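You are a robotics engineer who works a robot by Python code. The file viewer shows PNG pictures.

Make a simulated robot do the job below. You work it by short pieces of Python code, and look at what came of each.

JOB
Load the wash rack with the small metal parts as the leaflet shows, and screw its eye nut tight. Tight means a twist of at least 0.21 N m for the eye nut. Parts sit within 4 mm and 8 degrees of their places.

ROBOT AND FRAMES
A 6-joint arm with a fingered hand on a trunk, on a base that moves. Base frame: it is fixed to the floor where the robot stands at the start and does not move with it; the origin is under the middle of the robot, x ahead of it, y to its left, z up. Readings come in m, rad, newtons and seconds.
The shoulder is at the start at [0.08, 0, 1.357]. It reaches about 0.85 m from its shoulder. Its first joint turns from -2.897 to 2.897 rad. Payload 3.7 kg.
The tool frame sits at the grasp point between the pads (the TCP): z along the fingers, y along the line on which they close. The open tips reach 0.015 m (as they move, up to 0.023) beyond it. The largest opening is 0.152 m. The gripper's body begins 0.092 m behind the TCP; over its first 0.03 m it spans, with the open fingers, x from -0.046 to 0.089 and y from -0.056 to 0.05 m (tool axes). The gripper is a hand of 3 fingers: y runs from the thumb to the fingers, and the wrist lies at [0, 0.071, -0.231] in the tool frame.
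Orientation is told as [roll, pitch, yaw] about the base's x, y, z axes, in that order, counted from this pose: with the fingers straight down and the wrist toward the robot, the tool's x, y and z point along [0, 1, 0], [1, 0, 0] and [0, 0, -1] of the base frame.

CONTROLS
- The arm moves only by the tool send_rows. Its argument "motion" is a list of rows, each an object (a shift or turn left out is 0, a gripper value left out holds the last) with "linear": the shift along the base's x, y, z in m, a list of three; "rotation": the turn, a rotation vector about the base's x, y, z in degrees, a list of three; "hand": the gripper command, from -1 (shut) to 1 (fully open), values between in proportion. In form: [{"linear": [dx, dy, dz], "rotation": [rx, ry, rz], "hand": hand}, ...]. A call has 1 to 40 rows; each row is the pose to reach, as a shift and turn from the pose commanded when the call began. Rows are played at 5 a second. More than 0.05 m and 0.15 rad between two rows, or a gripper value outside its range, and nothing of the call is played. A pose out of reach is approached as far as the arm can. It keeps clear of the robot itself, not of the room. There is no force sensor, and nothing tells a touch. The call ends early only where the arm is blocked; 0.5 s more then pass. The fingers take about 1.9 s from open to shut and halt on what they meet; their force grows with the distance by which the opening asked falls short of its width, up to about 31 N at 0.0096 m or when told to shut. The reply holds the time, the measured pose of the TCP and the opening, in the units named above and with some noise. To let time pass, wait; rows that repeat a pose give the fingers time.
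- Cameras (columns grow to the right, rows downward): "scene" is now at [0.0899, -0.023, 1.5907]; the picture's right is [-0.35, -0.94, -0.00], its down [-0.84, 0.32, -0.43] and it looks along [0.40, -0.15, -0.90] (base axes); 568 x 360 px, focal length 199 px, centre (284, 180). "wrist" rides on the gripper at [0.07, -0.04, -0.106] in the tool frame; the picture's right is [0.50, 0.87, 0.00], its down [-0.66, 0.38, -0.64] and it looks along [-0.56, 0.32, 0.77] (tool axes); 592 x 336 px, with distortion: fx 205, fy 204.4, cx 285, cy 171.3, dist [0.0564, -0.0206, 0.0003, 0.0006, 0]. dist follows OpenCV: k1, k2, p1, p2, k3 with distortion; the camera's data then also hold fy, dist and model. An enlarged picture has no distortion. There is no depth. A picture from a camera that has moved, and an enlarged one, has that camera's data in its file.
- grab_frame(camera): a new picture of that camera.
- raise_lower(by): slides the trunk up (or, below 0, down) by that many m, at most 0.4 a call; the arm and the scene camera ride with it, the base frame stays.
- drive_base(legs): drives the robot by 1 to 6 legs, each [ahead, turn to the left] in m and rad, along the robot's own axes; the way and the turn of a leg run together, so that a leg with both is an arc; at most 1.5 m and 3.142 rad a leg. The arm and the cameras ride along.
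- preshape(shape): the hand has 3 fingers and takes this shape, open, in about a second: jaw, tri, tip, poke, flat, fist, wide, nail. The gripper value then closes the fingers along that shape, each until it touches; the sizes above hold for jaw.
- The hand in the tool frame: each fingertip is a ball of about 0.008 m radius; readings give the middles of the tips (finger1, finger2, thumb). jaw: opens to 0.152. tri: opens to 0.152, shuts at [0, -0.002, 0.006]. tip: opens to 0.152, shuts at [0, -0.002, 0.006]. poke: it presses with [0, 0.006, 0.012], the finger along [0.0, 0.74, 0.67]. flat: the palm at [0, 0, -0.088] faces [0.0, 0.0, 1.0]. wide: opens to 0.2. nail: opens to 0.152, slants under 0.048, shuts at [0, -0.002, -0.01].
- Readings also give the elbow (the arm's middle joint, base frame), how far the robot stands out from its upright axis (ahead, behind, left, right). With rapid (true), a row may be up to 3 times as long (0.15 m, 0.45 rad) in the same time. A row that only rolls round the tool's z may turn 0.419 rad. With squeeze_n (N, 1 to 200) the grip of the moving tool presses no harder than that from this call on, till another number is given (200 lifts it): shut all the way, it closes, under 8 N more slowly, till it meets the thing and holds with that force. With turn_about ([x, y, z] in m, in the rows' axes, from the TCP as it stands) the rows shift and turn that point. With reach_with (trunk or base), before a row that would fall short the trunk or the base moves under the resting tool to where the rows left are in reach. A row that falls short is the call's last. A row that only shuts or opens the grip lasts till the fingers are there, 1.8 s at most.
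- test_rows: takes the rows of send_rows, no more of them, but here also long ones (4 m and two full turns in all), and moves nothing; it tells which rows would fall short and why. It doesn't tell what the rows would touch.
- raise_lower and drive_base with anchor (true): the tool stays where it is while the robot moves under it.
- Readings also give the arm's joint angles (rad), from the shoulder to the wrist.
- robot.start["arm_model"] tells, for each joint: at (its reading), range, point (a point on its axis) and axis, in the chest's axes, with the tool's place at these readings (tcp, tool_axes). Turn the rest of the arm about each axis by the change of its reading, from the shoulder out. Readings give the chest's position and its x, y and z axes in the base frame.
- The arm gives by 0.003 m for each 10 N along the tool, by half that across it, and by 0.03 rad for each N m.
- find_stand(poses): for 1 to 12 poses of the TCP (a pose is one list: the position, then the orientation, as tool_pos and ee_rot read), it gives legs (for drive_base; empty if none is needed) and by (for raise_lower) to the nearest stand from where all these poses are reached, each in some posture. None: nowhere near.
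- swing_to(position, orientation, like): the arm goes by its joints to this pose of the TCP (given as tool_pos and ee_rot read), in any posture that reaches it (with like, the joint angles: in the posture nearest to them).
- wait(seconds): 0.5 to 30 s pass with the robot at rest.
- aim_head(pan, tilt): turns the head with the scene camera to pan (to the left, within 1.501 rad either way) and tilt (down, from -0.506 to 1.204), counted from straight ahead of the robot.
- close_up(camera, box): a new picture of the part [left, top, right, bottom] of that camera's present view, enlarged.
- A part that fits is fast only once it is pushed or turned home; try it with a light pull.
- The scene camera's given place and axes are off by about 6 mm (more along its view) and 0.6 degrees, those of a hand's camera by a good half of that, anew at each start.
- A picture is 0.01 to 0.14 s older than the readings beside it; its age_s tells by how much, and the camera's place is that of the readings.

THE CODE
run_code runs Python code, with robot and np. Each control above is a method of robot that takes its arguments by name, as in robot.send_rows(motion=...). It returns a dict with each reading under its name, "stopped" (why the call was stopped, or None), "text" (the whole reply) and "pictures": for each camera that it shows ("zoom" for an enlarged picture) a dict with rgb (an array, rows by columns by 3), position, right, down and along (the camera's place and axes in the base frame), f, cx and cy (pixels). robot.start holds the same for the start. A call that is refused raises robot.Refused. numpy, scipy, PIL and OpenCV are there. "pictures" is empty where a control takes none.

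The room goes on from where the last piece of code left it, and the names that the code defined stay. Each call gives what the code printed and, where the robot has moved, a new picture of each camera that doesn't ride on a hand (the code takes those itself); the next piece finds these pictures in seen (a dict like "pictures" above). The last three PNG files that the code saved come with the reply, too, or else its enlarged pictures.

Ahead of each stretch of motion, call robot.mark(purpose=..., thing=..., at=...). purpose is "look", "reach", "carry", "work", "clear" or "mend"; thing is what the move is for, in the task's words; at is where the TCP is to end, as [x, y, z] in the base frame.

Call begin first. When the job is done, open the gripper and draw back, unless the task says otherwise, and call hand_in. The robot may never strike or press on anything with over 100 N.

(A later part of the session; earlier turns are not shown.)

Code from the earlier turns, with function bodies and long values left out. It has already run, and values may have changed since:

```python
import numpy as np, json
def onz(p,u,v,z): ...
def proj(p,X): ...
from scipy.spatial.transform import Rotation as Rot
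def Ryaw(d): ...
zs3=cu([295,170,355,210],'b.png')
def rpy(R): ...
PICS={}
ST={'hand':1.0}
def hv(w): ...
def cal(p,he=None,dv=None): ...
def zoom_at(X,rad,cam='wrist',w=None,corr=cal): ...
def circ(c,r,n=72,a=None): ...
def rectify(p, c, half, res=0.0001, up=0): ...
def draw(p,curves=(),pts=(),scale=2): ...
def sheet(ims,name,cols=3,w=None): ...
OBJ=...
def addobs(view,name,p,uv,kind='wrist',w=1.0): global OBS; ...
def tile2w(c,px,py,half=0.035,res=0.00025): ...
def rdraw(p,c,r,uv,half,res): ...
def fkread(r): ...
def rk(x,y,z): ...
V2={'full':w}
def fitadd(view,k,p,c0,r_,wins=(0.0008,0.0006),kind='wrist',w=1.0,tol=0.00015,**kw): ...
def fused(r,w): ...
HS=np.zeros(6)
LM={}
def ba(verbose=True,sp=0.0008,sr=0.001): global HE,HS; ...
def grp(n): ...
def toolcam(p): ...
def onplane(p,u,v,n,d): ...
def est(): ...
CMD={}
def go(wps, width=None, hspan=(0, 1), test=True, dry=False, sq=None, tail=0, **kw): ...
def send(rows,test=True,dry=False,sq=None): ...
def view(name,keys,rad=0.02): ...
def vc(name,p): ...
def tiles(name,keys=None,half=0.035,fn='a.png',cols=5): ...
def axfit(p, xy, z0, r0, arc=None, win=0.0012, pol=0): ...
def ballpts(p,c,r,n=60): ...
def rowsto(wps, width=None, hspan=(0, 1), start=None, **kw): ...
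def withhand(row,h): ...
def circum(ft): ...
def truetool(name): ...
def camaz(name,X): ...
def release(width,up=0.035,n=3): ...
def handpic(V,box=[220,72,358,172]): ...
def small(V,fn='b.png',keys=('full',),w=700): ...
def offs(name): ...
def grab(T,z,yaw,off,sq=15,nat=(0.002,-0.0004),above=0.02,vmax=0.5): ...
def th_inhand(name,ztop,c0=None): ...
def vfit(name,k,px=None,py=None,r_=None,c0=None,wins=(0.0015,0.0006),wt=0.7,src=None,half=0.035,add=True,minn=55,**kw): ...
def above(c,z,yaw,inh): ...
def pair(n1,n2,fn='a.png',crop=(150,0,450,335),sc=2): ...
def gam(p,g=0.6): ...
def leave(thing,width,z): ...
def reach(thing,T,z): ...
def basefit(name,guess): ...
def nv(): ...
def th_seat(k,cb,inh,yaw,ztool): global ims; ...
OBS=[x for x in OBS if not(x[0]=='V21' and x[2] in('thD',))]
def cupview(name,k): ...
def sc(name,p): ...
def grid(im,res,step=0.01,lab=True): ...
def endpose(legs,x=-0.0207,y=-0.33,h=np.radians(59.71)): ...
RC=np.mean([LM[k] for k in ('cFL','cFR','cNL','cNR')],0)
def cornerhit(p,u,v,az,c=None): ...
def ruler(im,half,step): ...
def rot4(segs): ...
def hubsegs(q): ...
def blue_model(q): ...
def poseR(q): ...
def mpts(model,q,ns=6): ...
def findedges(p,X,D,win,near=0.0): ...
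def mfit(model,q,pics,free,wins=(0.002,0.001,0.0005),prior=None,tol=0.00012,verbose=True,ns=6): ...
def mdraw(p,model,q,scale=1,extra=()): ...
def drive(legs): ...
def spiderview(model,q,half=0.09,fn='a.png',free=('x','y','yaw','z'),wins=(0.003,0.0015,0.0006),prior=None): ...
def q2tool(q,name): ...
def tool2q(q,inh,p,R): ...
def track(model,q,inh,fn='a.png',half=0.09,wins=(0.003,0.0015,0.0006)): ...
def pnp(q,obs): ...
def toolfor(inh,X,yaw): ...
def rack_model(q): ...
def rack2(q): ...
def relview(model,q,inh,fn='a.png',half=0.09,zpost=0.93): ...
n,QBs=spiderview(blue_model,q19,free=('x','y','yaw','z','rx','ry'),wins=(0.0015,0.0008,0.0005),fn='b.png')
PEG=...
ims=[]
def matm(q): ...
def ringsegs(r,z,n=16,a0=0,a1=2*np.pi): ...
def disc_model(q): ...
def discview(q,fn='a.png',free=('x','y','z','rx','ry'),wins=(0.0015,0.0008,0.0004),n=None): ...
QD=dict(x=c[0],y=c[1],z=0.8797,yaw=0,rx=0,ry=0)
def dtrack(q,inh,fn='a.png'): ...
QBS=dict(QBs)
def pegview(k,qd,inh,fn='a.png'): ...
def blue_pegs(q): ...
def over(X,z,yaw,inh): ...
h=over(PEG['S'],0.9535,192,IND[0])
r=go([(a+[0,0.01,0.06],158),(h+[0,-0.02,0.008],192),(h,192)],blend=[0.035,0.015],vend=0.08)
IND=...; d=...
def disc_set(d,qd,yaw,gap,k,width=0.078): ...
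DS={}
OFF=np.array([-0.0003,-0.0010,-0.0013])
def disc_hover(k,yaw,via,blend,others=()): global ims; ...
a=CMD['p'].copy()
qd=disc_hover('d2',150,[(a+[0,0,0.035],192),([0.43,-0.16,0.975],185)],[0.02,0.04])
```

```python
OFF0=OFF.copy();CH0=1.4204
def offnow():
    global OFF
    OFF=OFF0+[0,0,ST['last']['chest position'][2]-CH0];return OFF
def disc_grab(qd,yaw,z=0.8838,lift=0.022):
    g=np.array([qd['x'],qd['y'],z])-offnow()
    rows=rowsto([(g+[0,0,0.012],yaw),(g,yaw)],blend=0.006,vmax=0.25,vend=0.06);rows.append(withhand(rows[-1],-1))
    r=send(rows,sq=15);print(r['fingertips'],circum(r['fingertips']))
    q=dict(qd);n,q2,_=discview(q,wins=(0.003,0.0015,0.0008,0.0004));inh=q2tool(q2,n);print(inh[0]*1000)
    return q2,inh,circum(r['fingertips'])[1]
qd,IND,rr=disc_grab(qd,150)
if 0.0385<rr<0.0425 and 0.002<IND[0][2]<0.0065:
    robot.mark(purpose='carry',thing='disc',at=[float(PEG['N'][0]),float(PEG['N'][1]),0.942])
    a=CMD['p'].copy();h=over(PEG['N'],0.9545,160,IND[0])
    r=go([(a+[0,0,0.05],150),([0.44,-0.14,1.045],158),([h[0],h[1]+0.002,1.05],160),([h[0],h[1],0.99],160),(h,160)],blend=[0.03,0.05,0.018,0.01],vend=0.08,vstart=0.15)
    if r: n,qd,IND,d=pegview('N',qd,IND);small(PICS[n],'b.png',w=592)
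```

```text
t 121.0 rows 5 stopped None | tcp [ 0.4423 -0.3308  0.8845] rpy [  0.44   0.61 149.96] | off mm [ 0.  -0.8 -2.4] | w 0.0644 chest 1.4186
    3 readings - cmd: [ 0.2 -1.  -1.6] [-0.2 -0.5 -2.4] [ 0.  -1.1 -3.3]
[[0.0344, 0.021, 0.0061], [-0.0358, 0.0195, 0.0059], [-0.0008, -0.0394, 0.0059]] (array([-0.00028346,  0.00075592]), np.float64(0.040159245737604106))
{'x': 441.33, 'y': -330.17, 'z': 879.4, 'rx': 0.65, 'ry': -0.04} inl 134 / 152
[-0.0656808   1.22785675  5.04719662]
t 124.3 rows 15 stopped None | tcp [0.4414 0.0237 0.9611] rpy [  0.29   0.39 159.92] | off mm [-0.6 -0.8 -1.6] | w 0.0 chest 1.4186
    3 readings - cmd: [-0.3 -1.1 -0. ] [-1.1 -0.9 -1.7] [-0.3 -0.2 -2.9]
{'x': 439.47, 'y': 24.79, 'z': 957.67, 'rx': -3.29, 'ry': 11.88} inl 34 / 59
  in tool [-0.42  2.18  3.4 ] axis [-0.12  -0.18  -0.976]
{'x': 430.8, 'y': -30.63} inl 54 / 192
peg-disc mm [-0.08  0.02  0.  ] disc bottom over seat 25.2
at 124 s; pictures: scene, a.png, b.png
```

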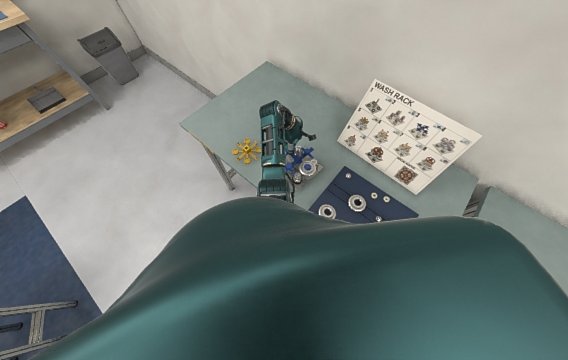

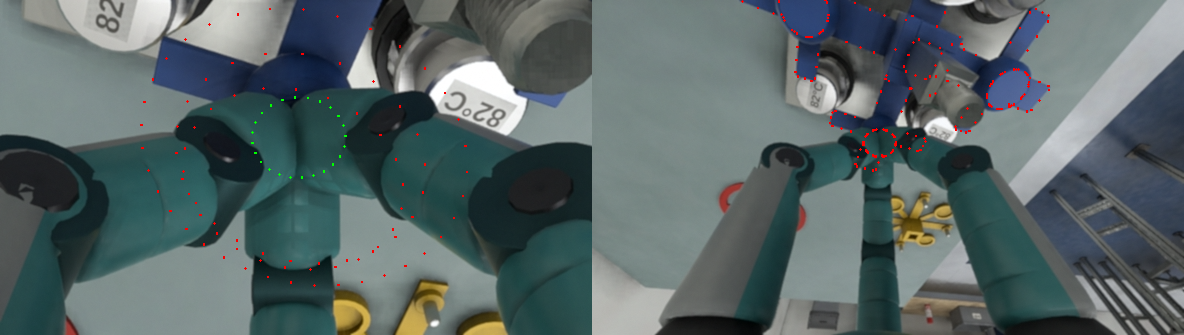

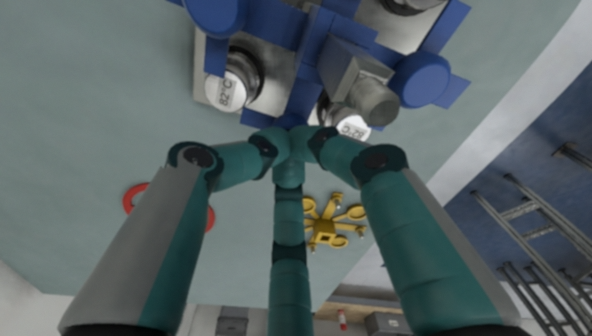

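```python
s=robot.grab_frame(camera='scene')['pictures']['scene']
z=zoom_at([.43,-.31,.88],0.02,cam='scene',w=s,corr=lambda p:cal(p,HS));ps=cal(z,HS)
q=dict(QD);q.update(x=LM['d2'][0],y=LM['d2'][1])
q2=mfit(disc_model,q,[ps],['x','y'],wins=(0.005,0.003,0.001),ns=2)
im=draw(ps,[mpts(disc_model,q2,1)[0]]+[circ(LM[k],0.012,16) for k in ('ring1','ring2')]+[circ(LM['cap1'],0.003,8)],scale=2);im.save('a.png')
z=robot.close_up(camera='wrist',box=[215,105,361,205])['pictures']['zoom'];tc=toolcam(z);ft=np.array(ST['last']['fingertips']);print(ft)
nom=np.array([[0.0069,0.004,0.006],[-0.0069,0.004,0.006],[0,-0.008,0.006]])
draw(tc,[ballpts(tc,f,0.008) for f in nom]+[ballpts(tc,f-[0,0,0.004],0.008) for f in nom]).save('b.png')
```

```text
{'x': 445.25, 'y': -332.53} inl 142 / 168
[[ 0.0061  0.0025  0.0072]
 [-0.0066  0.0029  0.007 ]
 [-0.0002 -0.0073  0.0061]]
at 124 s; pictures: a.png, b.png
```

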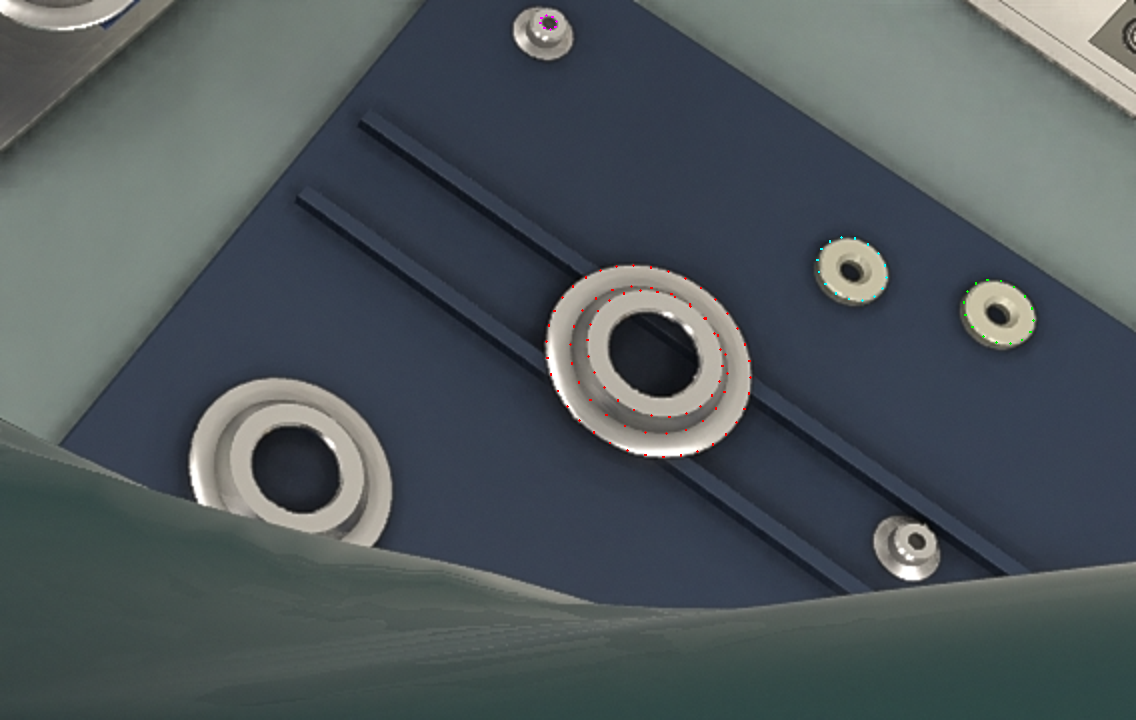

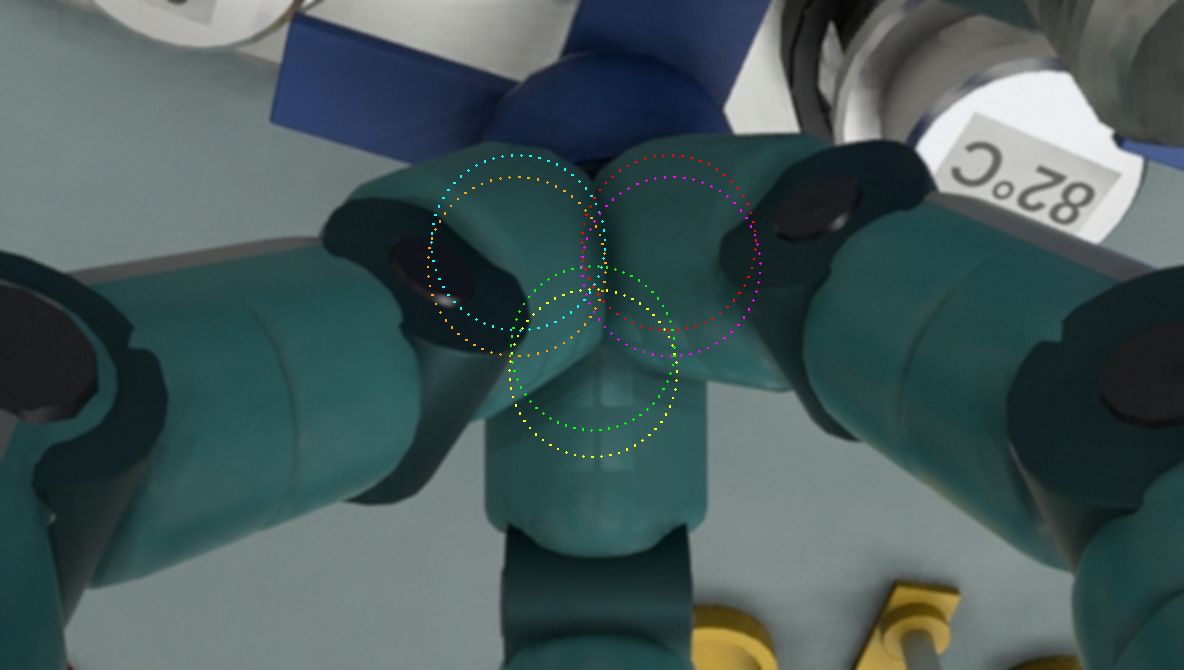

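```python
OBS=[x for x in OBS]
OBJ['d2b']=np.array([0.4452,-0.3325,0.889])
def disc_hover(k,yaw,via,blend,purpose='reach',hspan=(0.3,0.85)):
    T=LM.get(k,OBJ.get(k));robot.mark(purpose=purpose,thing='disc',at=[float(T[0]),float(T[1]),0.882])
    h=np.array([T[0],T[1],0.912])-offnow()
    r=go(via+[(h+[0,0.004,0.025],yaw),(h,yaw)],blend=blend+[0.018],vend=0.1,width=0.084,hspan=hspan)
    if r is None:return
    q=dict(QD);q.update(x=T[0],y=T[1]);n,q2,im=discview(q,wins=(0.004,0.002,0.0008,0.0004))
    sheet([PICS[n]['full']['rgb'],im],'a.png',cols=2);print('moved mm',((np.array([q2['x'],q2['y']])-T[:2])*1000).round(1));return q2
a=CMD['p'].copy()
qd=disc_hover('d2b',150,[([a[0],a[1]+0.002,1.05],160),([0.44,-0.14,1.045],156)],[0.015,0.05],purpose='mend')
def relz(qd):
    n,q2,_=discview(qd,fn='b.png',free=('x','y','z'),wins=(0.002,0.0008,0.0004));p,R=truetool(n)
    print('   disc bottom in tool z',round((p[2]-q2['z'])*1000,2),'cmd z+off',round((CMD['p']+offnow())[2]*1000,2),'vision z',round((p[2]-q2['z']+0.8795)*1000,2),ST['last']['fingertips'],ST['last']['chest axes'][2]);return q2
g=np.array([qd['x'],qd['y'],0.8825])-offnow()
send(rowsto([(g+[0,0,0.012],150),(g,150)],blend=0.006,vmax=0.25,vend=0.05));qd=relz(qd)
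send(rowsto([(g+[0,0,-0.0025],150)],vmax=0.04,vstart=0.04,vend=0.04));qd=relz(qd)
```

```text
t 127.5 rows 14 stopped None | tcp [ 0.4463 -0.3331  0.9135] rpy [  0.4    0.62 149.91] | off mm [ 0.8 -1.6 -1.6] | w 0.0833 chest 1.4186
    3 readings - cmd: [ 0.5 -1.5 -1.1] [ 0.6 -2.3 -0.9] [ 1.4 -1.  -2.8]
{'x': 445.57, 'y': -331.99, 'z': 879.92, 'rx': 0.16, 'ry': -0.17} inl 147 / 159
moved mm [0.4 0.5]
t 128.6 rows 4 stopped None | tcp [ 0.4452 -0.332   0.8834] rpy [  0.48   0.57 149.91] | off mm [-0.6 -1.  -2.2] | w 0.0837 chest 1.4187
    3 readings - cmd: [-1.4 -1.7 -1.4] [-0.4 -0.2 -2.5] [-0.2 -1.2 -2.7]
{'x': 444.79, 'y': -331.42, 'z': 878.63} inl 141 / 148
   disc bottom in tool z 4.78 cmd z+off 882.6 vision z 884.28 [[0.0435, 0.0252, 0.0059], [-0.0427, 0.0251, 0.0059], [-0.0002, -0.0498, 0.0055]] [0.0, 0.0, 1.0]
t 129.3 rows 2 stopped None | tcp [ 0.4459 -0.3317  0.883 ] rpy [  0.21   0.6  149.86] | off mm [ 0.1 -0.7 -0.1] | w 0.0834 chest 1.4187
    3 readings - cmd: [ 0.  -1.6  1.1] [ 0.   0.1 -0.8] [ 0.1 -0.6 -0.5]
{'x': 445.41, 'y': -331.66, 'z': 878.75} inl 141 / 148
   disc bottom in tool z 4.28 cmd z+off 880.1 vision z 883.78 [[0.0435, 0.0252, 0.0059], [-0.0427, 0.0251, 0.0059], [-0.0002, -0.0498, 0.0055]] [-0.0003, -0.0002, 1.0]
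at 129 s; pictures: scene, a.png, b.png
```

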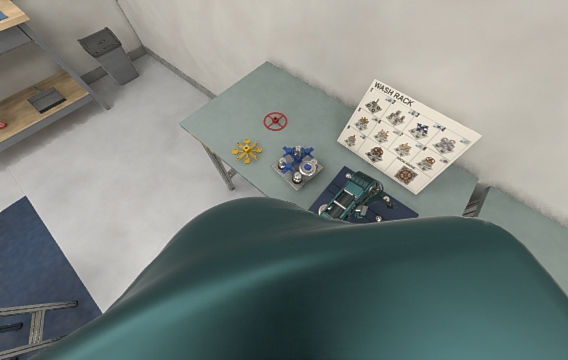

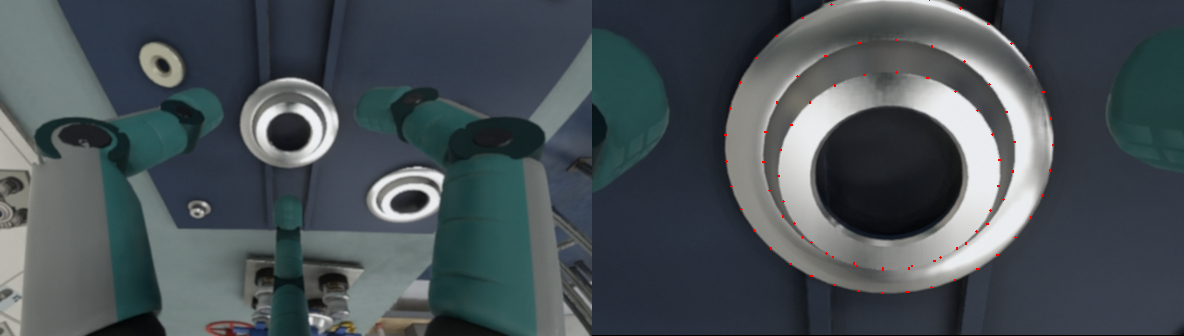

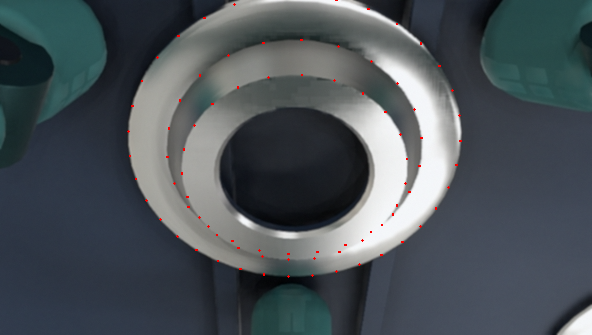

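```python
r=send([{'linear':[0,0,0.0008],'rotation':[0,0,0],'hand':-1.0}],sq=10);print(r['fingertips'],circum(r['fingertips']))
n,qd,_=discview(qd,wins=(0.003,0.0015,0.0008,0.0004),fn='b.png');IND=q2tool(qd,n);print(IND[0]*1000)
robot.mark(purpose='carry',thing='disc',at=[float(PEG['N'][0]),float(PEG['N'][1]),0.942])
r=send(rowsto([(CMD['p']+[0,0,0.016],150)],vmax=0.12,vstart=0.07,vend=0.12));print(r['fingertips'],circum(r['fingertips']))
n,qd,IND=dtrack(qd,IND)
```

```text
t 130.6 rows 1 stopped None | tcp [ 0.4455 -0.3316  0.8831] rpy [  0.36   0.52 149.87] | off mm [-0.4 -0.6 -0.8] | w 0.0646 chest 1.4186
    3 readings - cmd: [-0.3 -1.7  0.5] [ 0.   0.3 -1.3] [-0.8 -0.4 -1.7]
[[0.0349, 0.0202, 0.0056], [-0.0383, 0.0218, 0.0058], [0.001, -0.0387, 0.0064]] (array([-0.00210885,  0.00229491]), np.float64(0.04111262063109072))
{'x': 443.95, 'y': -329.15, 'z': 878.61, 'rx': 0.04, 'ry': -0.36} inl 138 / 151
[-1.34299265  2.59628441  4.42781498]
t 131.8 rows 4 stopped None | tcp [ 0.4454 -0.3325  0.8989] rpy [  0.42   0.68 149.92] | off mm [-0.5 -1.5 -1. ] | w 0.0635 chest 1.4186
    3 readings - cmd: [-0.9 -2.2 -0.9] [-0.6 -1.1  0. ] [ 0.  -1.2 -1.9]
[[0.0344, 0.0199, 0.0055], [-0.0364, 0.0203, 0.0063], [-0.0004, -0.0371, 0.0057]] (array([-0.00109972,  0.00245035]), np.float64(0.039556541751217464))
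{'x': 444.09, 'y': -329.95, 'z': 894.67, 'rx': -0.43, 'ry': -0.36} inl 130 / 143
  in tool [-1.58  2.43  4.24] axis [ 0.004 -0.003 -1.   ]
at 132 s; pictures: scene, b.png, a.png
```

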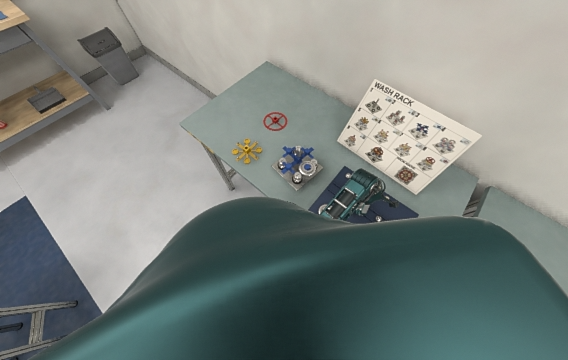

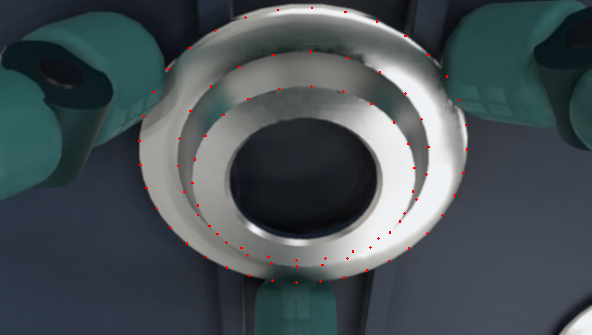

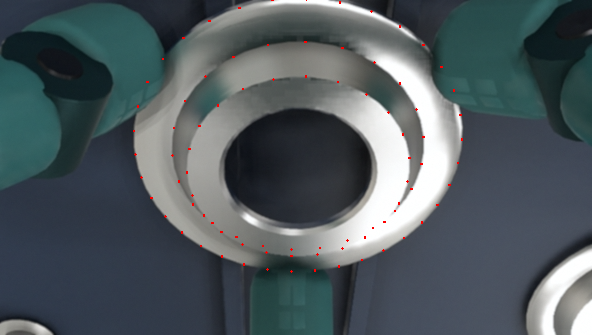

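```python
r=go([(CMD['p']+[0,0.02,0.05],152)],vmax=0.35,vstart=0.12,vend=0.3);print(r['fingertips'],circum(r['fingertips']))
n,qd,IND=dtrack(qd,IND)
if r['gripper_width']>0.06 and IND[0][2]<0.0045:
    a=CMD['p'].copy();h=over(PEG['N'],0.9545,160,IND[0])
    r=go([([0.44,-0.14,1.047],158),([h[0],h[1]+0.002,1.052],160),([h[0],h[1],0.99],160),(h,160)],blend=[0.05,0.018,0.01],vend=0.08,vstart=0.25,vmax=0.8)
    if r: n,qd,IND,d=pegview('N',qd,IND)
```

```text
t 133.2 rows 5 stopped None | tcp [ 0.4461 -0.3142  0.9492] rpy [  0.17   0.38 151.91] | off mm [ 0.2 -3.2 -0.7] | w 0.0635 chest 1.4186
    3 readings - cmd: [ 0.5 -4.2 -0.8] [ 0.2 -2.4  0.2] [-0.1 -2.9 -1.6]
[[0.0344, 0.0199, 0.0055], [-0.0364, 0.0203, 0.0063], [-0.0004, -0.0371, 0.0057]] (array([-0.00109972,  0.00245035]), np.float64(0.039556541751217464))
{'x': 444.69, 'y': -311.63, 'z': 944.84, 'rx': -0.05, 'ry': -0.22} inl 129 / 142
  in tool [-1.61  2.44  4.3 ] axis [ 0.004 -0.003 -1.   ]
t 136.8 rows 15 stopped None | tcp [0.4427 0.0217 0.9587] rpy [  0.33   0.62 159.89] | off mm [ 0.1 -0.9 -3.1] | w 0.0632 chest 1.4186
    3 readings - cmd: [ 1.3 -1.1 -1.9] [-0.6 -0.7 -2.7] [-0.3 -1.  -4.7]
{'x': 441.25, 'y': 23.87, 'z': 954.42, 'rx': -0.49, 'ry': -0.48} inl 111 / 141
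  in tool [-1.6   2.17  4.26] axis [ 0.001  0.    -1.   ]
{'x': 431.41, 'y': -30.43} inl 64 / 207
peg-disc mm [-1.26  1.14  0.  ] disc bottom over seat 21.9
at 137 s; pictures: scene, a.png
```

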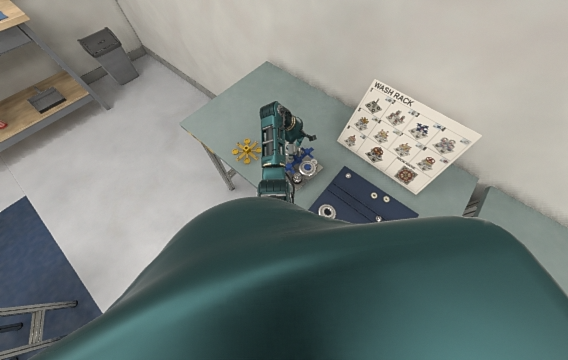

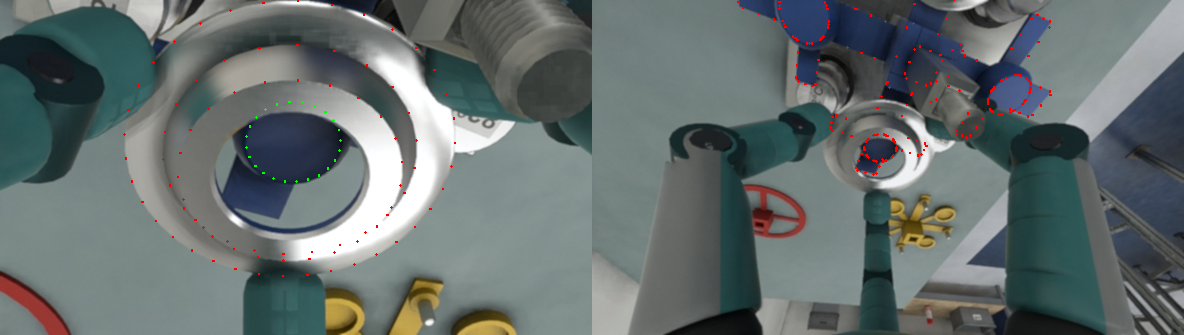

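```python
DS['N']=disc_set(d,qd,160,0.005,'N')
```

```text
t 138.2 rows 5 stopped None | tcp [0.4416 0.0225 0.9421] rpy [  0.4    0.68 159.85] | off mm [ 0.1 -1.  -2.3] | w 0.0639 chest 1.4186
    3 readings - cmd: [ 0.4 -1.1 -1.7] [ 0.  -0.6 -1.9] [-0.2 -1.2 -3.3]
t 139.3 rows 1 stopped None | tcp [0.442  0.0228 0.9423] rpy [  0.37   0.7  159.86] | off mm [ 0.4 -0.7 -2.1] | w 0.0782 chest 1.4186
    3 readings - cmd: [ 0.6 -1.  -1.7] [ 0.1 -0.5 -1.9] [ 0.5 -0.5 -2.6]
{'x': 440.93, 'y': 25.14, 'z': 930.76, 'rx': 0.04, 'ry': -0.19} inl 119 / 139
disc-peg mm [ 0.4  1.2 -1.7]
at 139 s; pictures: scene, a.png
```

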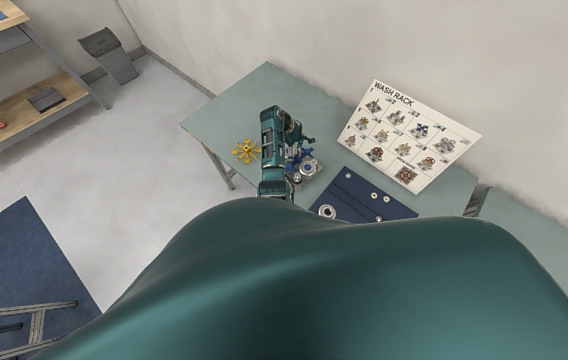

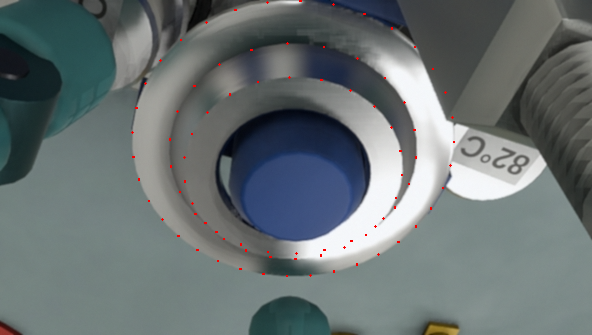

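```python
pd4=[vc('V21',PICS['V21']['d4']),vc('V47',PICS['V47']['d4']),vc('V2',V2['d4'])]
q=dict(QD);q.update(x=0.336,y=-0.257,z=0.877)
c4=onz(pd4[0],270,122,0.887);print(c4)
q.update(x=c4[0],y=c4[1])
best=None
for ry in (0,0.1,-0.1):
    qq=dict(q);qq['ry']=ry
    qq=mfit(disc_model,qq,pd4,['x','y','z','rx','ry'],wins=(0.004,0.003,0.0015,0.0008,0.0004),ns=2)
    if ry==0.1:q4=qq
sheet([draw(p_,[mpts(disc_model,q4,1)[0]],scale=1) for p_ in pd4]+[ruler(rectify(sc('S0',zs3),[0.325,-0.29,0.8803],0.075,0.15/335),0.075,0.01)],'a.png',cols=2)
```

```text
[ 0.33061452 -0.26277197  0.887     ]
{'x': 328.07, 'y': -258.78, 'z': 872.77, 'rx': 5.32, 'ry': -0.69} inl 83 / 175
{'x': 329.56, 'y': -258.98, 'z': 872.02, 'rx': 7.86, 'ry': 6.71} inl 87 / 175
{'x': 327.94, 'y': -257.56, 'z': 872.32, 'rx': 1.69, 'ry': -3.72} inl 86 / 191
at 139 s; pictures: a.png
```

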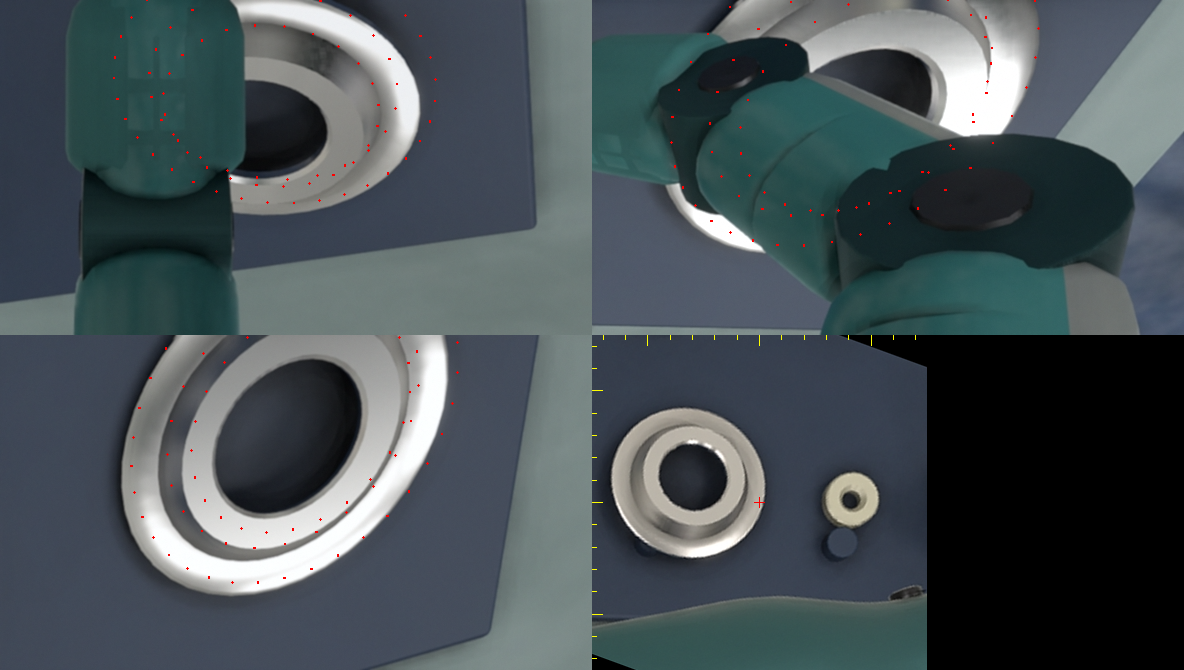

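```python
def Rtilt(yaw,deg,az):
    a=np.radians(az);return Rot.from_rotvec(np.radians(deg)*np.array([np.sin(a),-np.cos(a),0])).as_matrix()@Ryaw(yaw)
c4=np.array([0.334,-0.259,0.877]);u=np.array([np.cos(np.radians(146)),np.sin(np.radians(146)),0])
h=c4+0.029*u;h[2]=0.925;Rh=Rtilt(146,8,326)
robot.mark(purpose='reach',thing='disc',at=[float(h[0]),float(h[1]),0.886])
a=CMD['p'].copy();offnow()
wps=[([a[0],a[1]+0.002,1.052],160),([0.40,-0.13,1.047],160),(h+[0.004,0.008,0.035]-OFF,Rh),(h-OFF,Rh)]
go(wps+[(h-OFF-[0,0,0.04],Rh),(h-OFF,Rh),(np.array([0.42,-0.26,0.92]),Rtilt(146,15,326)),(np.array([0.42,-0.26,0.89]),Rtilt(146,15,326))],dry=True)
r=go(wps,blend=[0.015,0.05,0.02],vend=0.1,width=0.034,hspan=(0.35,0.9))
n=nv();V=view(n,[]);V['all']=zoom_at(c4+[0,0,0.005],0.045,w=V['full']);pc=vc(n,V['all'])
sheet([V['full']['rgb'],V['all']['rgb'],ruler(rectify(pc,[c4[0],c4[1],0.8803],0.05,0.1/400),0.05,0.01)],'a.png',cols=3)
```

```text
17 rows; TEST: every row is in reach
fingertips at the last pose, as now bent (base frame): [[0.381, -0.282, 0.877], [0.426, -0.214, 0.876], [0.459, -0.287, 0.895]]
t 142.4 rows 13 stopped None | tcp [ 0.3096 -0.2436  0.9264] rpy [  0.22   8.46 146.01] | off mm [-0.7 -1.8 -1.7] | w 0.0321 chest 1.4186
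    3 readings - cmd: [-0.1 -3.1 -2. ] [-0.8 -0.9 -1. ] [-1.1 -1.4 -2.1]
at 142 s; pictures: scene, a.png
```

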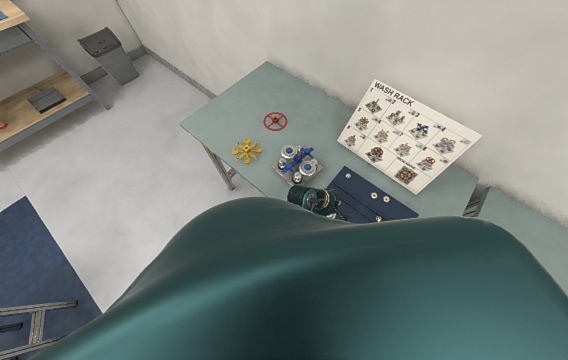

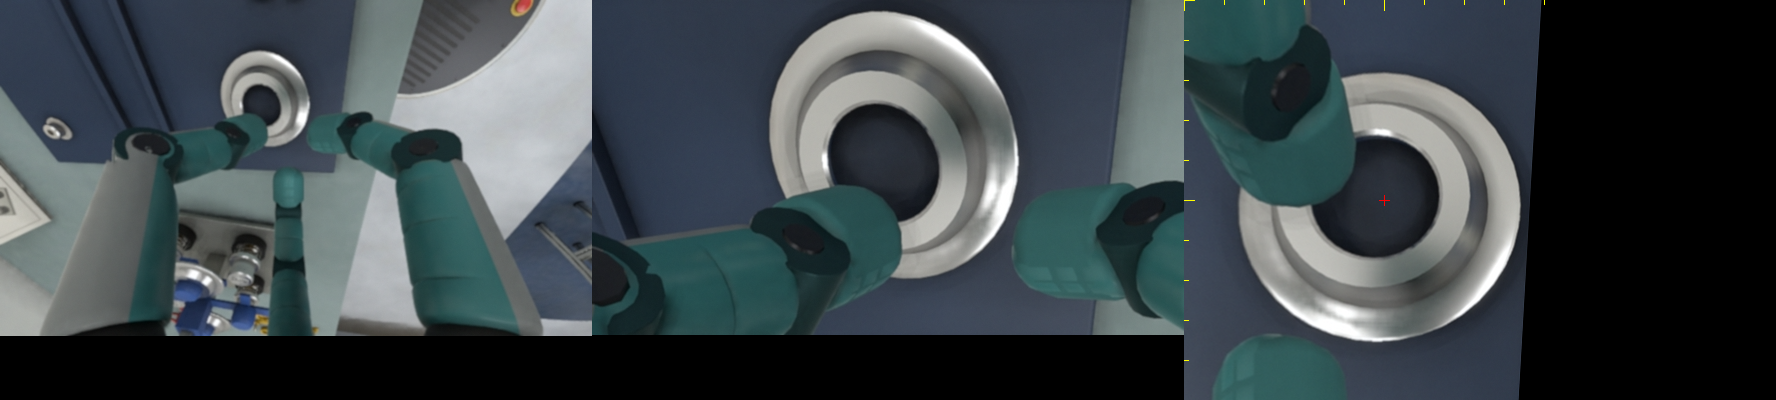

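```python
q=dict(QD);q.update(x=0.3325,y=-0.2585,z=0.877,rx=np.radians(4),ry=np.radians(5.5))
q4=mfit(disc_model,q,[pc],['x','y','z','rx','ry'],wins=(0.002,0.0012,0.0008,0.0004),ns=2)
q4b=mfit(disc_model,q4,[pc]+pd4,['x','y','z','rx','ry'],wins=(0.001,0.0005),ns=2)
nz=poseR(q4)[:,2];print('tilt',np.degrees(np.arccos(nz[2])),'high az',np.degrees(np.arctan2(-nz[1],-nz[0])))
ps=sc('S0',zs3);b3=onz(ps,777/2,346/2,0.8804);r3=onz(ps,755/2,262/2,0.8793);print('boss3',b3,'ring3',r3,LM['ring3'])
b4=onz(ps,417/2,468/2,0.8804)+(LM['ring3']-r3)*[1,1,0];print('boss4',b4)
sheet([draw(p_,[mpts(disc_model,q4,1)[0],circ(b4,.0065,12)],scale=1) for p_ in (pc,pd4[0],pd4[2],ps)],'a.png',cols=2)
```

```text
{'x': 333.05, 'y': -257.71, 'z': 875.86, 'rx': 2.81, 'ry': 6.16} inl 127 / 141
{'x': 333.18, 'y': -257.69, 'z': 875.51, 'rx': 2.99, 'ry': 6.21} inl 258 / 396
tilt 6.768857146445277 high az 155.43828399784877
boss3 [ 0.30707136 -0.32670153  0.8804    ] ring3 [ 0.32740332 -0.33182043  0.8793    ] [ 0.32700766 -0.33247244  0.87847362]
boss4 [ 0.30759929 -0.24121251  0.8804    ]
at 142 s; pictures: a.png
```

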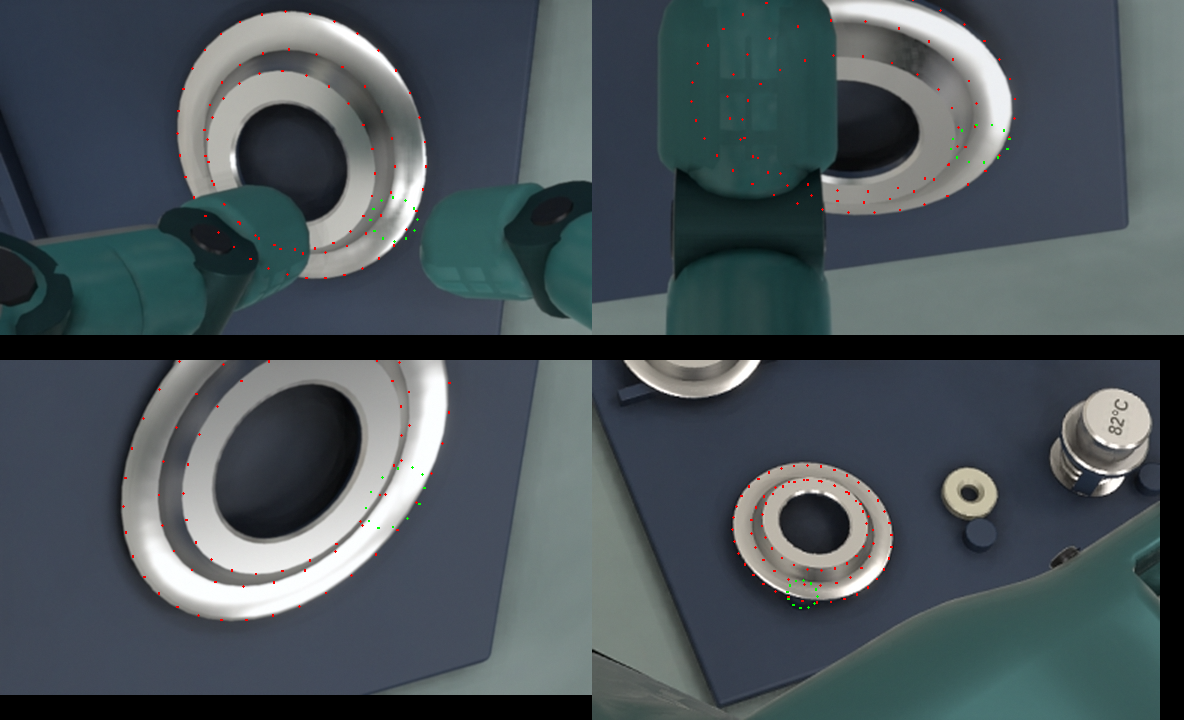

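```python
az=150;u=np.array([np.cos(np.radians(az)),np.sin(np.radians(az)),0]);Rg=Rtilt(az,7.6,az+180)
pc0=np.array([q4['x'],q4['y'],0.8827])+0.0286*u
T=pc0-Rtilt(az,8,az+180)@[0,0,0.0037];print(T)
g=T-offnow()-[0,0,0.0003]
r=send(rowsto([(g+[0,0,0.02],Rg),(g,Rg)],blend=0.008,vmax=0.22,vend=0.06))
n,q5,_=discview(q4,fn='b.png',wins=(0.002,0.0012,0.0008,0.0004));p,R=truetool(n)
def tips_in_disc(q,name):
    p,R=truetool(name);ft=np.array(ST['last']['fingertips'])-[0,0,0.0023];X=(p+ft@R.T-[q['x'],q['y'],q['z']])@poseR(q)
    print('tips r',(np.linalg.norm(X[:,:2],axis=1)*1000).round(1),'z',(X[:,2]*1000).round(1),'world z',((p+ft@R.T)[:,2]).round(4));return X
X=tips_in_disc(q5,n)
rr_=np.linalg.norm(X[:,:2],axis=1)
if rr_[:2].min()>0.042 and rr_[2]<0.009:
    r=send([{'linear':[0,0,0],'rotation':[0,0,0],'hand':hv(0.019)}],sq=10);print(r['fingertips'])
    n,q6,_=discview(q5,wins=(0.003,0.0015,0.0008,0.0004));tips_in_disc(q6,n);IND=q2tool(q6,n)
```

```text
[ 0.30783724 -0.24315603  0.88636399]
t 143.6 rows 5 stopped None | tcp [ 0.3096 -0.2436  0.888 ] rpy [  0.28   8.05 149.9 ] | off mm [ 1.5 -1.4 -1.2] | w 0.0323 chest 1.4186
    3 readings - cmd: [ 1.8 -2.5 -0.1] [ 1.8 -0.9 -0.9] [ 0.9 -0.9 -2.5]
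{'x': 333.47, 'y': -257.69, 'z': 876.45, 'rx': 2.91, 'ry': 6.01} inl 116 / 130
tips r [45.8 44.9  4.1] z [ 2.   1.6 10.2] world z [0.8833 0.8825 0.8871]
t 144.7 rows 1 stopped None | tcp [ 0.3083 -0.2438  0.8889] rpy [  0.23   8.09 149.85] | off mm [ 0.2 -1.7 -0.2] | w 0.0236 chest 1.4187
    3 readings - cmd: [ 0.1 -2.2  0.4] [-0.4 -1.4  0.1] [ 0.8 -1.3 -1.2]
[[0.0139, 0.0083, 0.0036], [-0.0131, 0.0079, 0.004], [0.0009, -0.0184, 0.0044]]
{'x': 332.59, 'y': -256.45, 'z': 875.24, 'rx': -4.09, 'ry': 1.83} inl 56 / 100
tips r [38.8 36.5  9.3] z [10.4 12.  14.1] world z [0.8865 0.8861 0.8894]
at 145 s; pictures: scene, b.png, a.png
```

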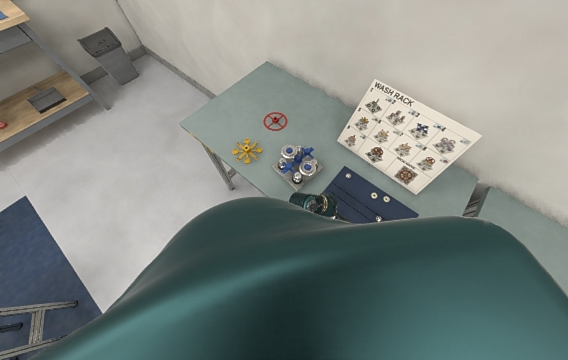

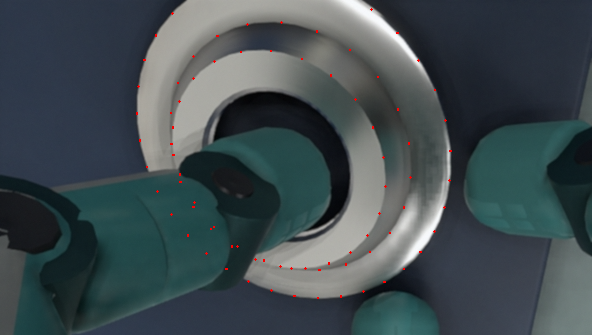

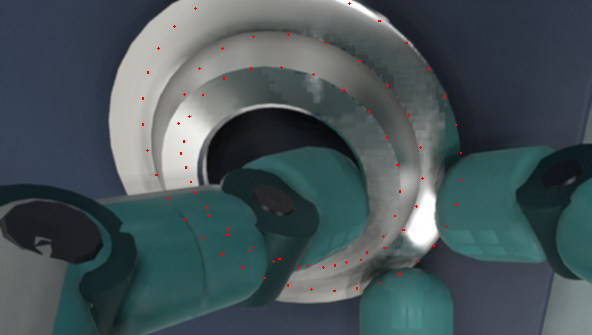

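```python
V=PICS[n];V['all']=zoom_at([q5['x'],q5['y'],0.885],0.05,w=V['full']);pc=vc(n,V['all'])
def dscore(q,pc):
    X,D=mpts(disc_model,q,2);ok,E,nn,s=findedges(pc,X,D,0.0005);e=((proj(pc,X)-E)*nn).sum(1)/s;return int((ok&(np.abs(e)<0.00015)).sum())
best=[]
piv=np.array([q5['x'],q5['y'],q5['z']])+poseR(q5)@np.r_[0.032*u[:2],0.002]
for t in (7,12,17,22,27):
  for dz in (0,-0.002):
    Q=Rot.from_rotvec(np.radians(t)*np.array([np.sin(np.radians(330)),-np.cos(np.radians(330)),0])).as_matrix()
    c_=piv+Q@(np.array([q5['x'],q5['y'],q5['z']])-piv);e=Rot.from_matrix(Q@poseR(q5)).as_euler('xyz')
    qq=dict(q5);qq.update(x=c_[0],y=c_[1],z=c_[2]+dz,rx=e[0],ry=e[1])
    qq=mfit(disc_model,qq,[pc],['x','y','z','rx','ry'],wins=(0.003,0.0015,0.0008,0.0004),ns=2,verbose=False);best.append((dscore(qq,pc),qq))
best.sort(key=lambda x:-x[0]);q6=best[0][1];print([b[0] for b in best],{k:round(float(np.degrees(q6[k]) if k[0]=='r' else q6[k]*1000),2) for k in ('x','y','z','rx','ry')})
tips_in_disc(q6,n);IND=q2tool(q6,n)
draw(pc,[mpts(disc_model,q6,1)[0]],scale=2).save('a.png')
```

```text
[102, 102, 102, 102, 102, 102, 101, 101, 32, 29] {'x': 332.98, 'y': -258.66, 'z': 883.86, 'rx': -3.96, 'ry': -6.08}
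tips r [38.7 38.3  9.5] z [7.2 6.9 6.8] world z [0.8865 0.8861 0.8894]
at 145 s; pictures: a.png
```

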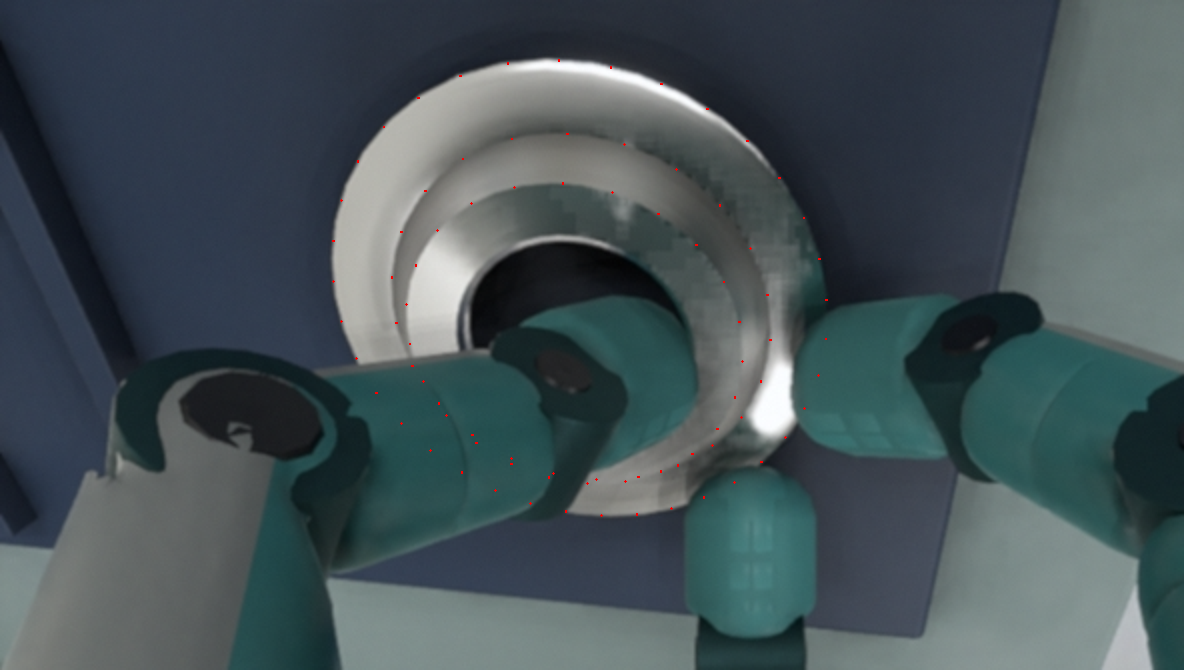

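```python
def dsearch(qs,n=None,fn='a.png'):
    if n is None:
        n=nv();V=view(n,[])
    V=PICS[n];V['all']=zoom_at([qs['x'],qs['y'],qs['z']],0.055,w=V['full']);pc=vc(n,V['all']);best=[]
    piv=np.array([qs['x'],qs['y'],qs['z']])+poseR(qs)@np.r_[0.02*u[:2],0.006]
    for t in (0,-8,8,16,24,-16):
      for du,dz in ((0,0),(0.004,0),(-0.004,0),(0,-0.004)):
        Q=Rot.from_rotvec(np.radians(t)*np.array([np.sin(np.radians(330)),-np.cos(np.radians(330)),0])).as_matrix()
        c_=piv+Q@(np.array([qs['x'],qs['y'],qs['z']])-piv)+du*u;e=Rot.from_matrix(Q@poseR(qs)).as_euler('xyz')
        qq=dict(qs);qq.update(x=c_[0],y=c_[1],z=c_[2]+dz,rx=e[0],ry=e[1],yaw=0)
        try: qq=mfit(disc_model,qq,[pc],['x','y','z','rx','ry'],wins=(0.003,0.0015,0.0008,0.0004),ns=2,verbose=False)
        except Exception: continue
        best.append((dscore(qq,pc),qq))
        if best[-1][0]>92:break
      if best and best[-1][0]>92:break
    best.sort(key=lambda x:-x[0]);q=best[0][1];print([b[0] for b in best][:5],{k:round(float(np.degrees(q[k]) if k[0]=='r' else q[k]*1000),2) for k in ('x','y','z','rx','ry')})
    tips_in_disc(q,n);draw(pc,[mpts(disc_model,q,1)[0]],scale=1).save(fn);return n,q
r=send([{'linear':[0,0,0],'rotation':[0,0,0],'hand':-1.0}],sq=10);print(r['fingertips'])
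n,q7=dsearch(q6);IND=q2tool(q7,n)
```

```text
t 145.1 rows 1 stopped None | tcp [ 0.3083 -0.2438  0.889 ] rpy [  0.19   8.09 149.85] | off mm [ 0.2 -1.7 -0.2] | w 0.023 chest 1.4186
    3 readings - cmd: [ 0.1 -2.3  0.5] [-0.4 -1.4  0.3] [ 0.9 -1.3 -1.3]
[[0.0144, 0.0082, 0.005], [-0.0125, 0.0079, 0.0047], [0.0009, -0.0184, 0.0044]]
[93] {'x': 333.02, 'y': -258.74, 'z': 884.31, 'rx': -4.54, 'ry': -6.91}
tips r [38.7 38.   9.5] z [6.  6.5 6.6] world z [0.8852 0.8855 0.8895]
at 145 s; pictures: scene, a.png
```

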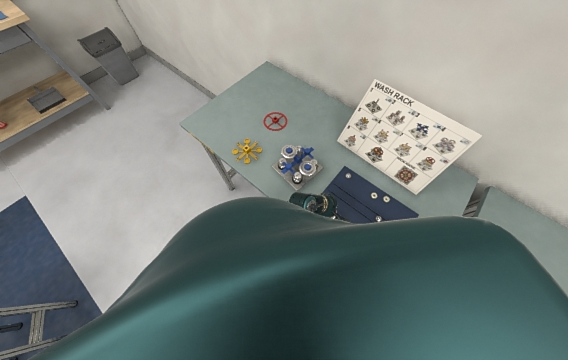

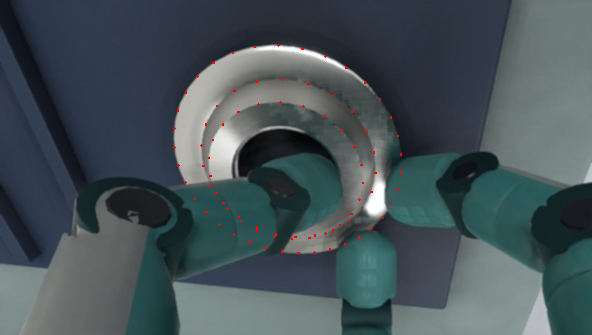

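```python
robot.mark(purpose='carry',thing='disc',at=[0.42,-0.27,0.89])
r=send(rowsto([(CMD['p']+[0,0,0.010],Rg)],vmax=0.06,vstart=0.04,vend=0.06));print(r['fingertips'])
p,R=est();n,q8=dsearch(tool2q(q7,IND,p,R));IND=q2tool(q8,n)
```

```text
t 146.5 rows 5 stopped None | tcp [ 0.3088 -0.243   0.8978] rpy [  0.28   8.1  149.89] | off mm [ 0.6 -0.9 -1.4] | w 0.0225 chest 1.4186
    3 readings - cmd: [ 0.8 -1.4 -0.3] [ 0.7 -0.4 -1.2] [ 0.4 -0.8 -2.7]
[[0.0144, 0.0082, 0.005], [-0.0125, 0.0079, 0.0047], [0.0009, -0.0184, 0.0044]]
[105] {'x': 333.43, 'y': -257.87, 'z': 893.88, 'rx': -5.42, 'ry': -8.59}
tips r [38.6 37.9  9.3] z [6.5 6.8 6.1] world z [0.894  0.8942 0.8983]
at 147 s; pictures: scene, a.png
```

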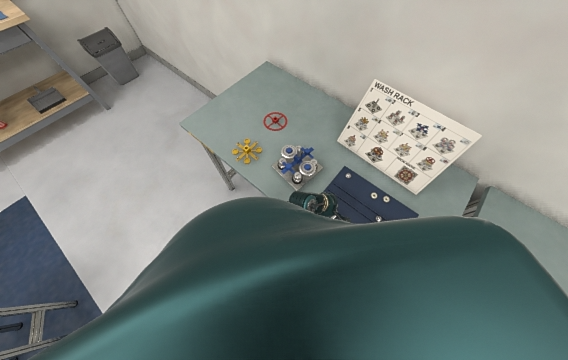

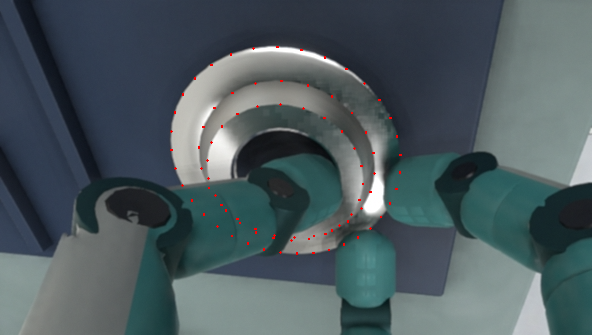

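```python
p,R=truetool(n);nz=poseR(q8)[:,2];Q=Rot.from_rotvec(np.cross(nz,[0,0,1])/np.linalg.norm(np.cross(nz,[0,0,1]))*np.arccos(nz[2])).as_matrix()
Q=Rot.from_euler('z',np.radians(9)).as_matrix()@Q
Rc=Q@CMD['R'];Rt=Q@R;print(rpy(Rc))
X=np.array([0.4435,-0.272,0.8797+0.006]);g=X-Rt@IND[0]-offnow()
r=go([(g+[-0.02,0.003,0.014],Rc),(g,Rc)],blend=0.012,vmax=0.45,vstart=0.15,vend=0.08);print(r['fingertips'])
p,R=est();n,q9=dsearch(tool2q(q8,IND,p,R));IND=q2tool(q9,n)
```

```text
[ -0.42757268  -2.53487413 158.98103255]
t 148.4 rows 8 stopped None | tcp [ 0.4175 -0.2615  0.8946] rpy [  0.21  -1.84 158.84] | off mm [-0.7 -0.9 -3.1] | w 0.0209 chest 1.4186
    3 readings - cmd: [-0.8 -2.2 -2.8] [-0.5  0.3 -2.7] [-0.8 -0.6 -3.8]
[[0.0103, 0.0064, 0.0032], [-0.01, 0.0059, 0.0034], [0.0002, -0.016, 0.0037]]
[61, 60, 38, 37, 34] {'x': 445.29, 'y': -273.73, 'z': 897.88, 'rx': -10.89, 'ry': -21.01}
tips r [36.6 36.6 15.3] z [10.5 11.1  1. ] world z [0.8939 0.8937 0.8927]
at 148 s; pictures: scene, a.png
```

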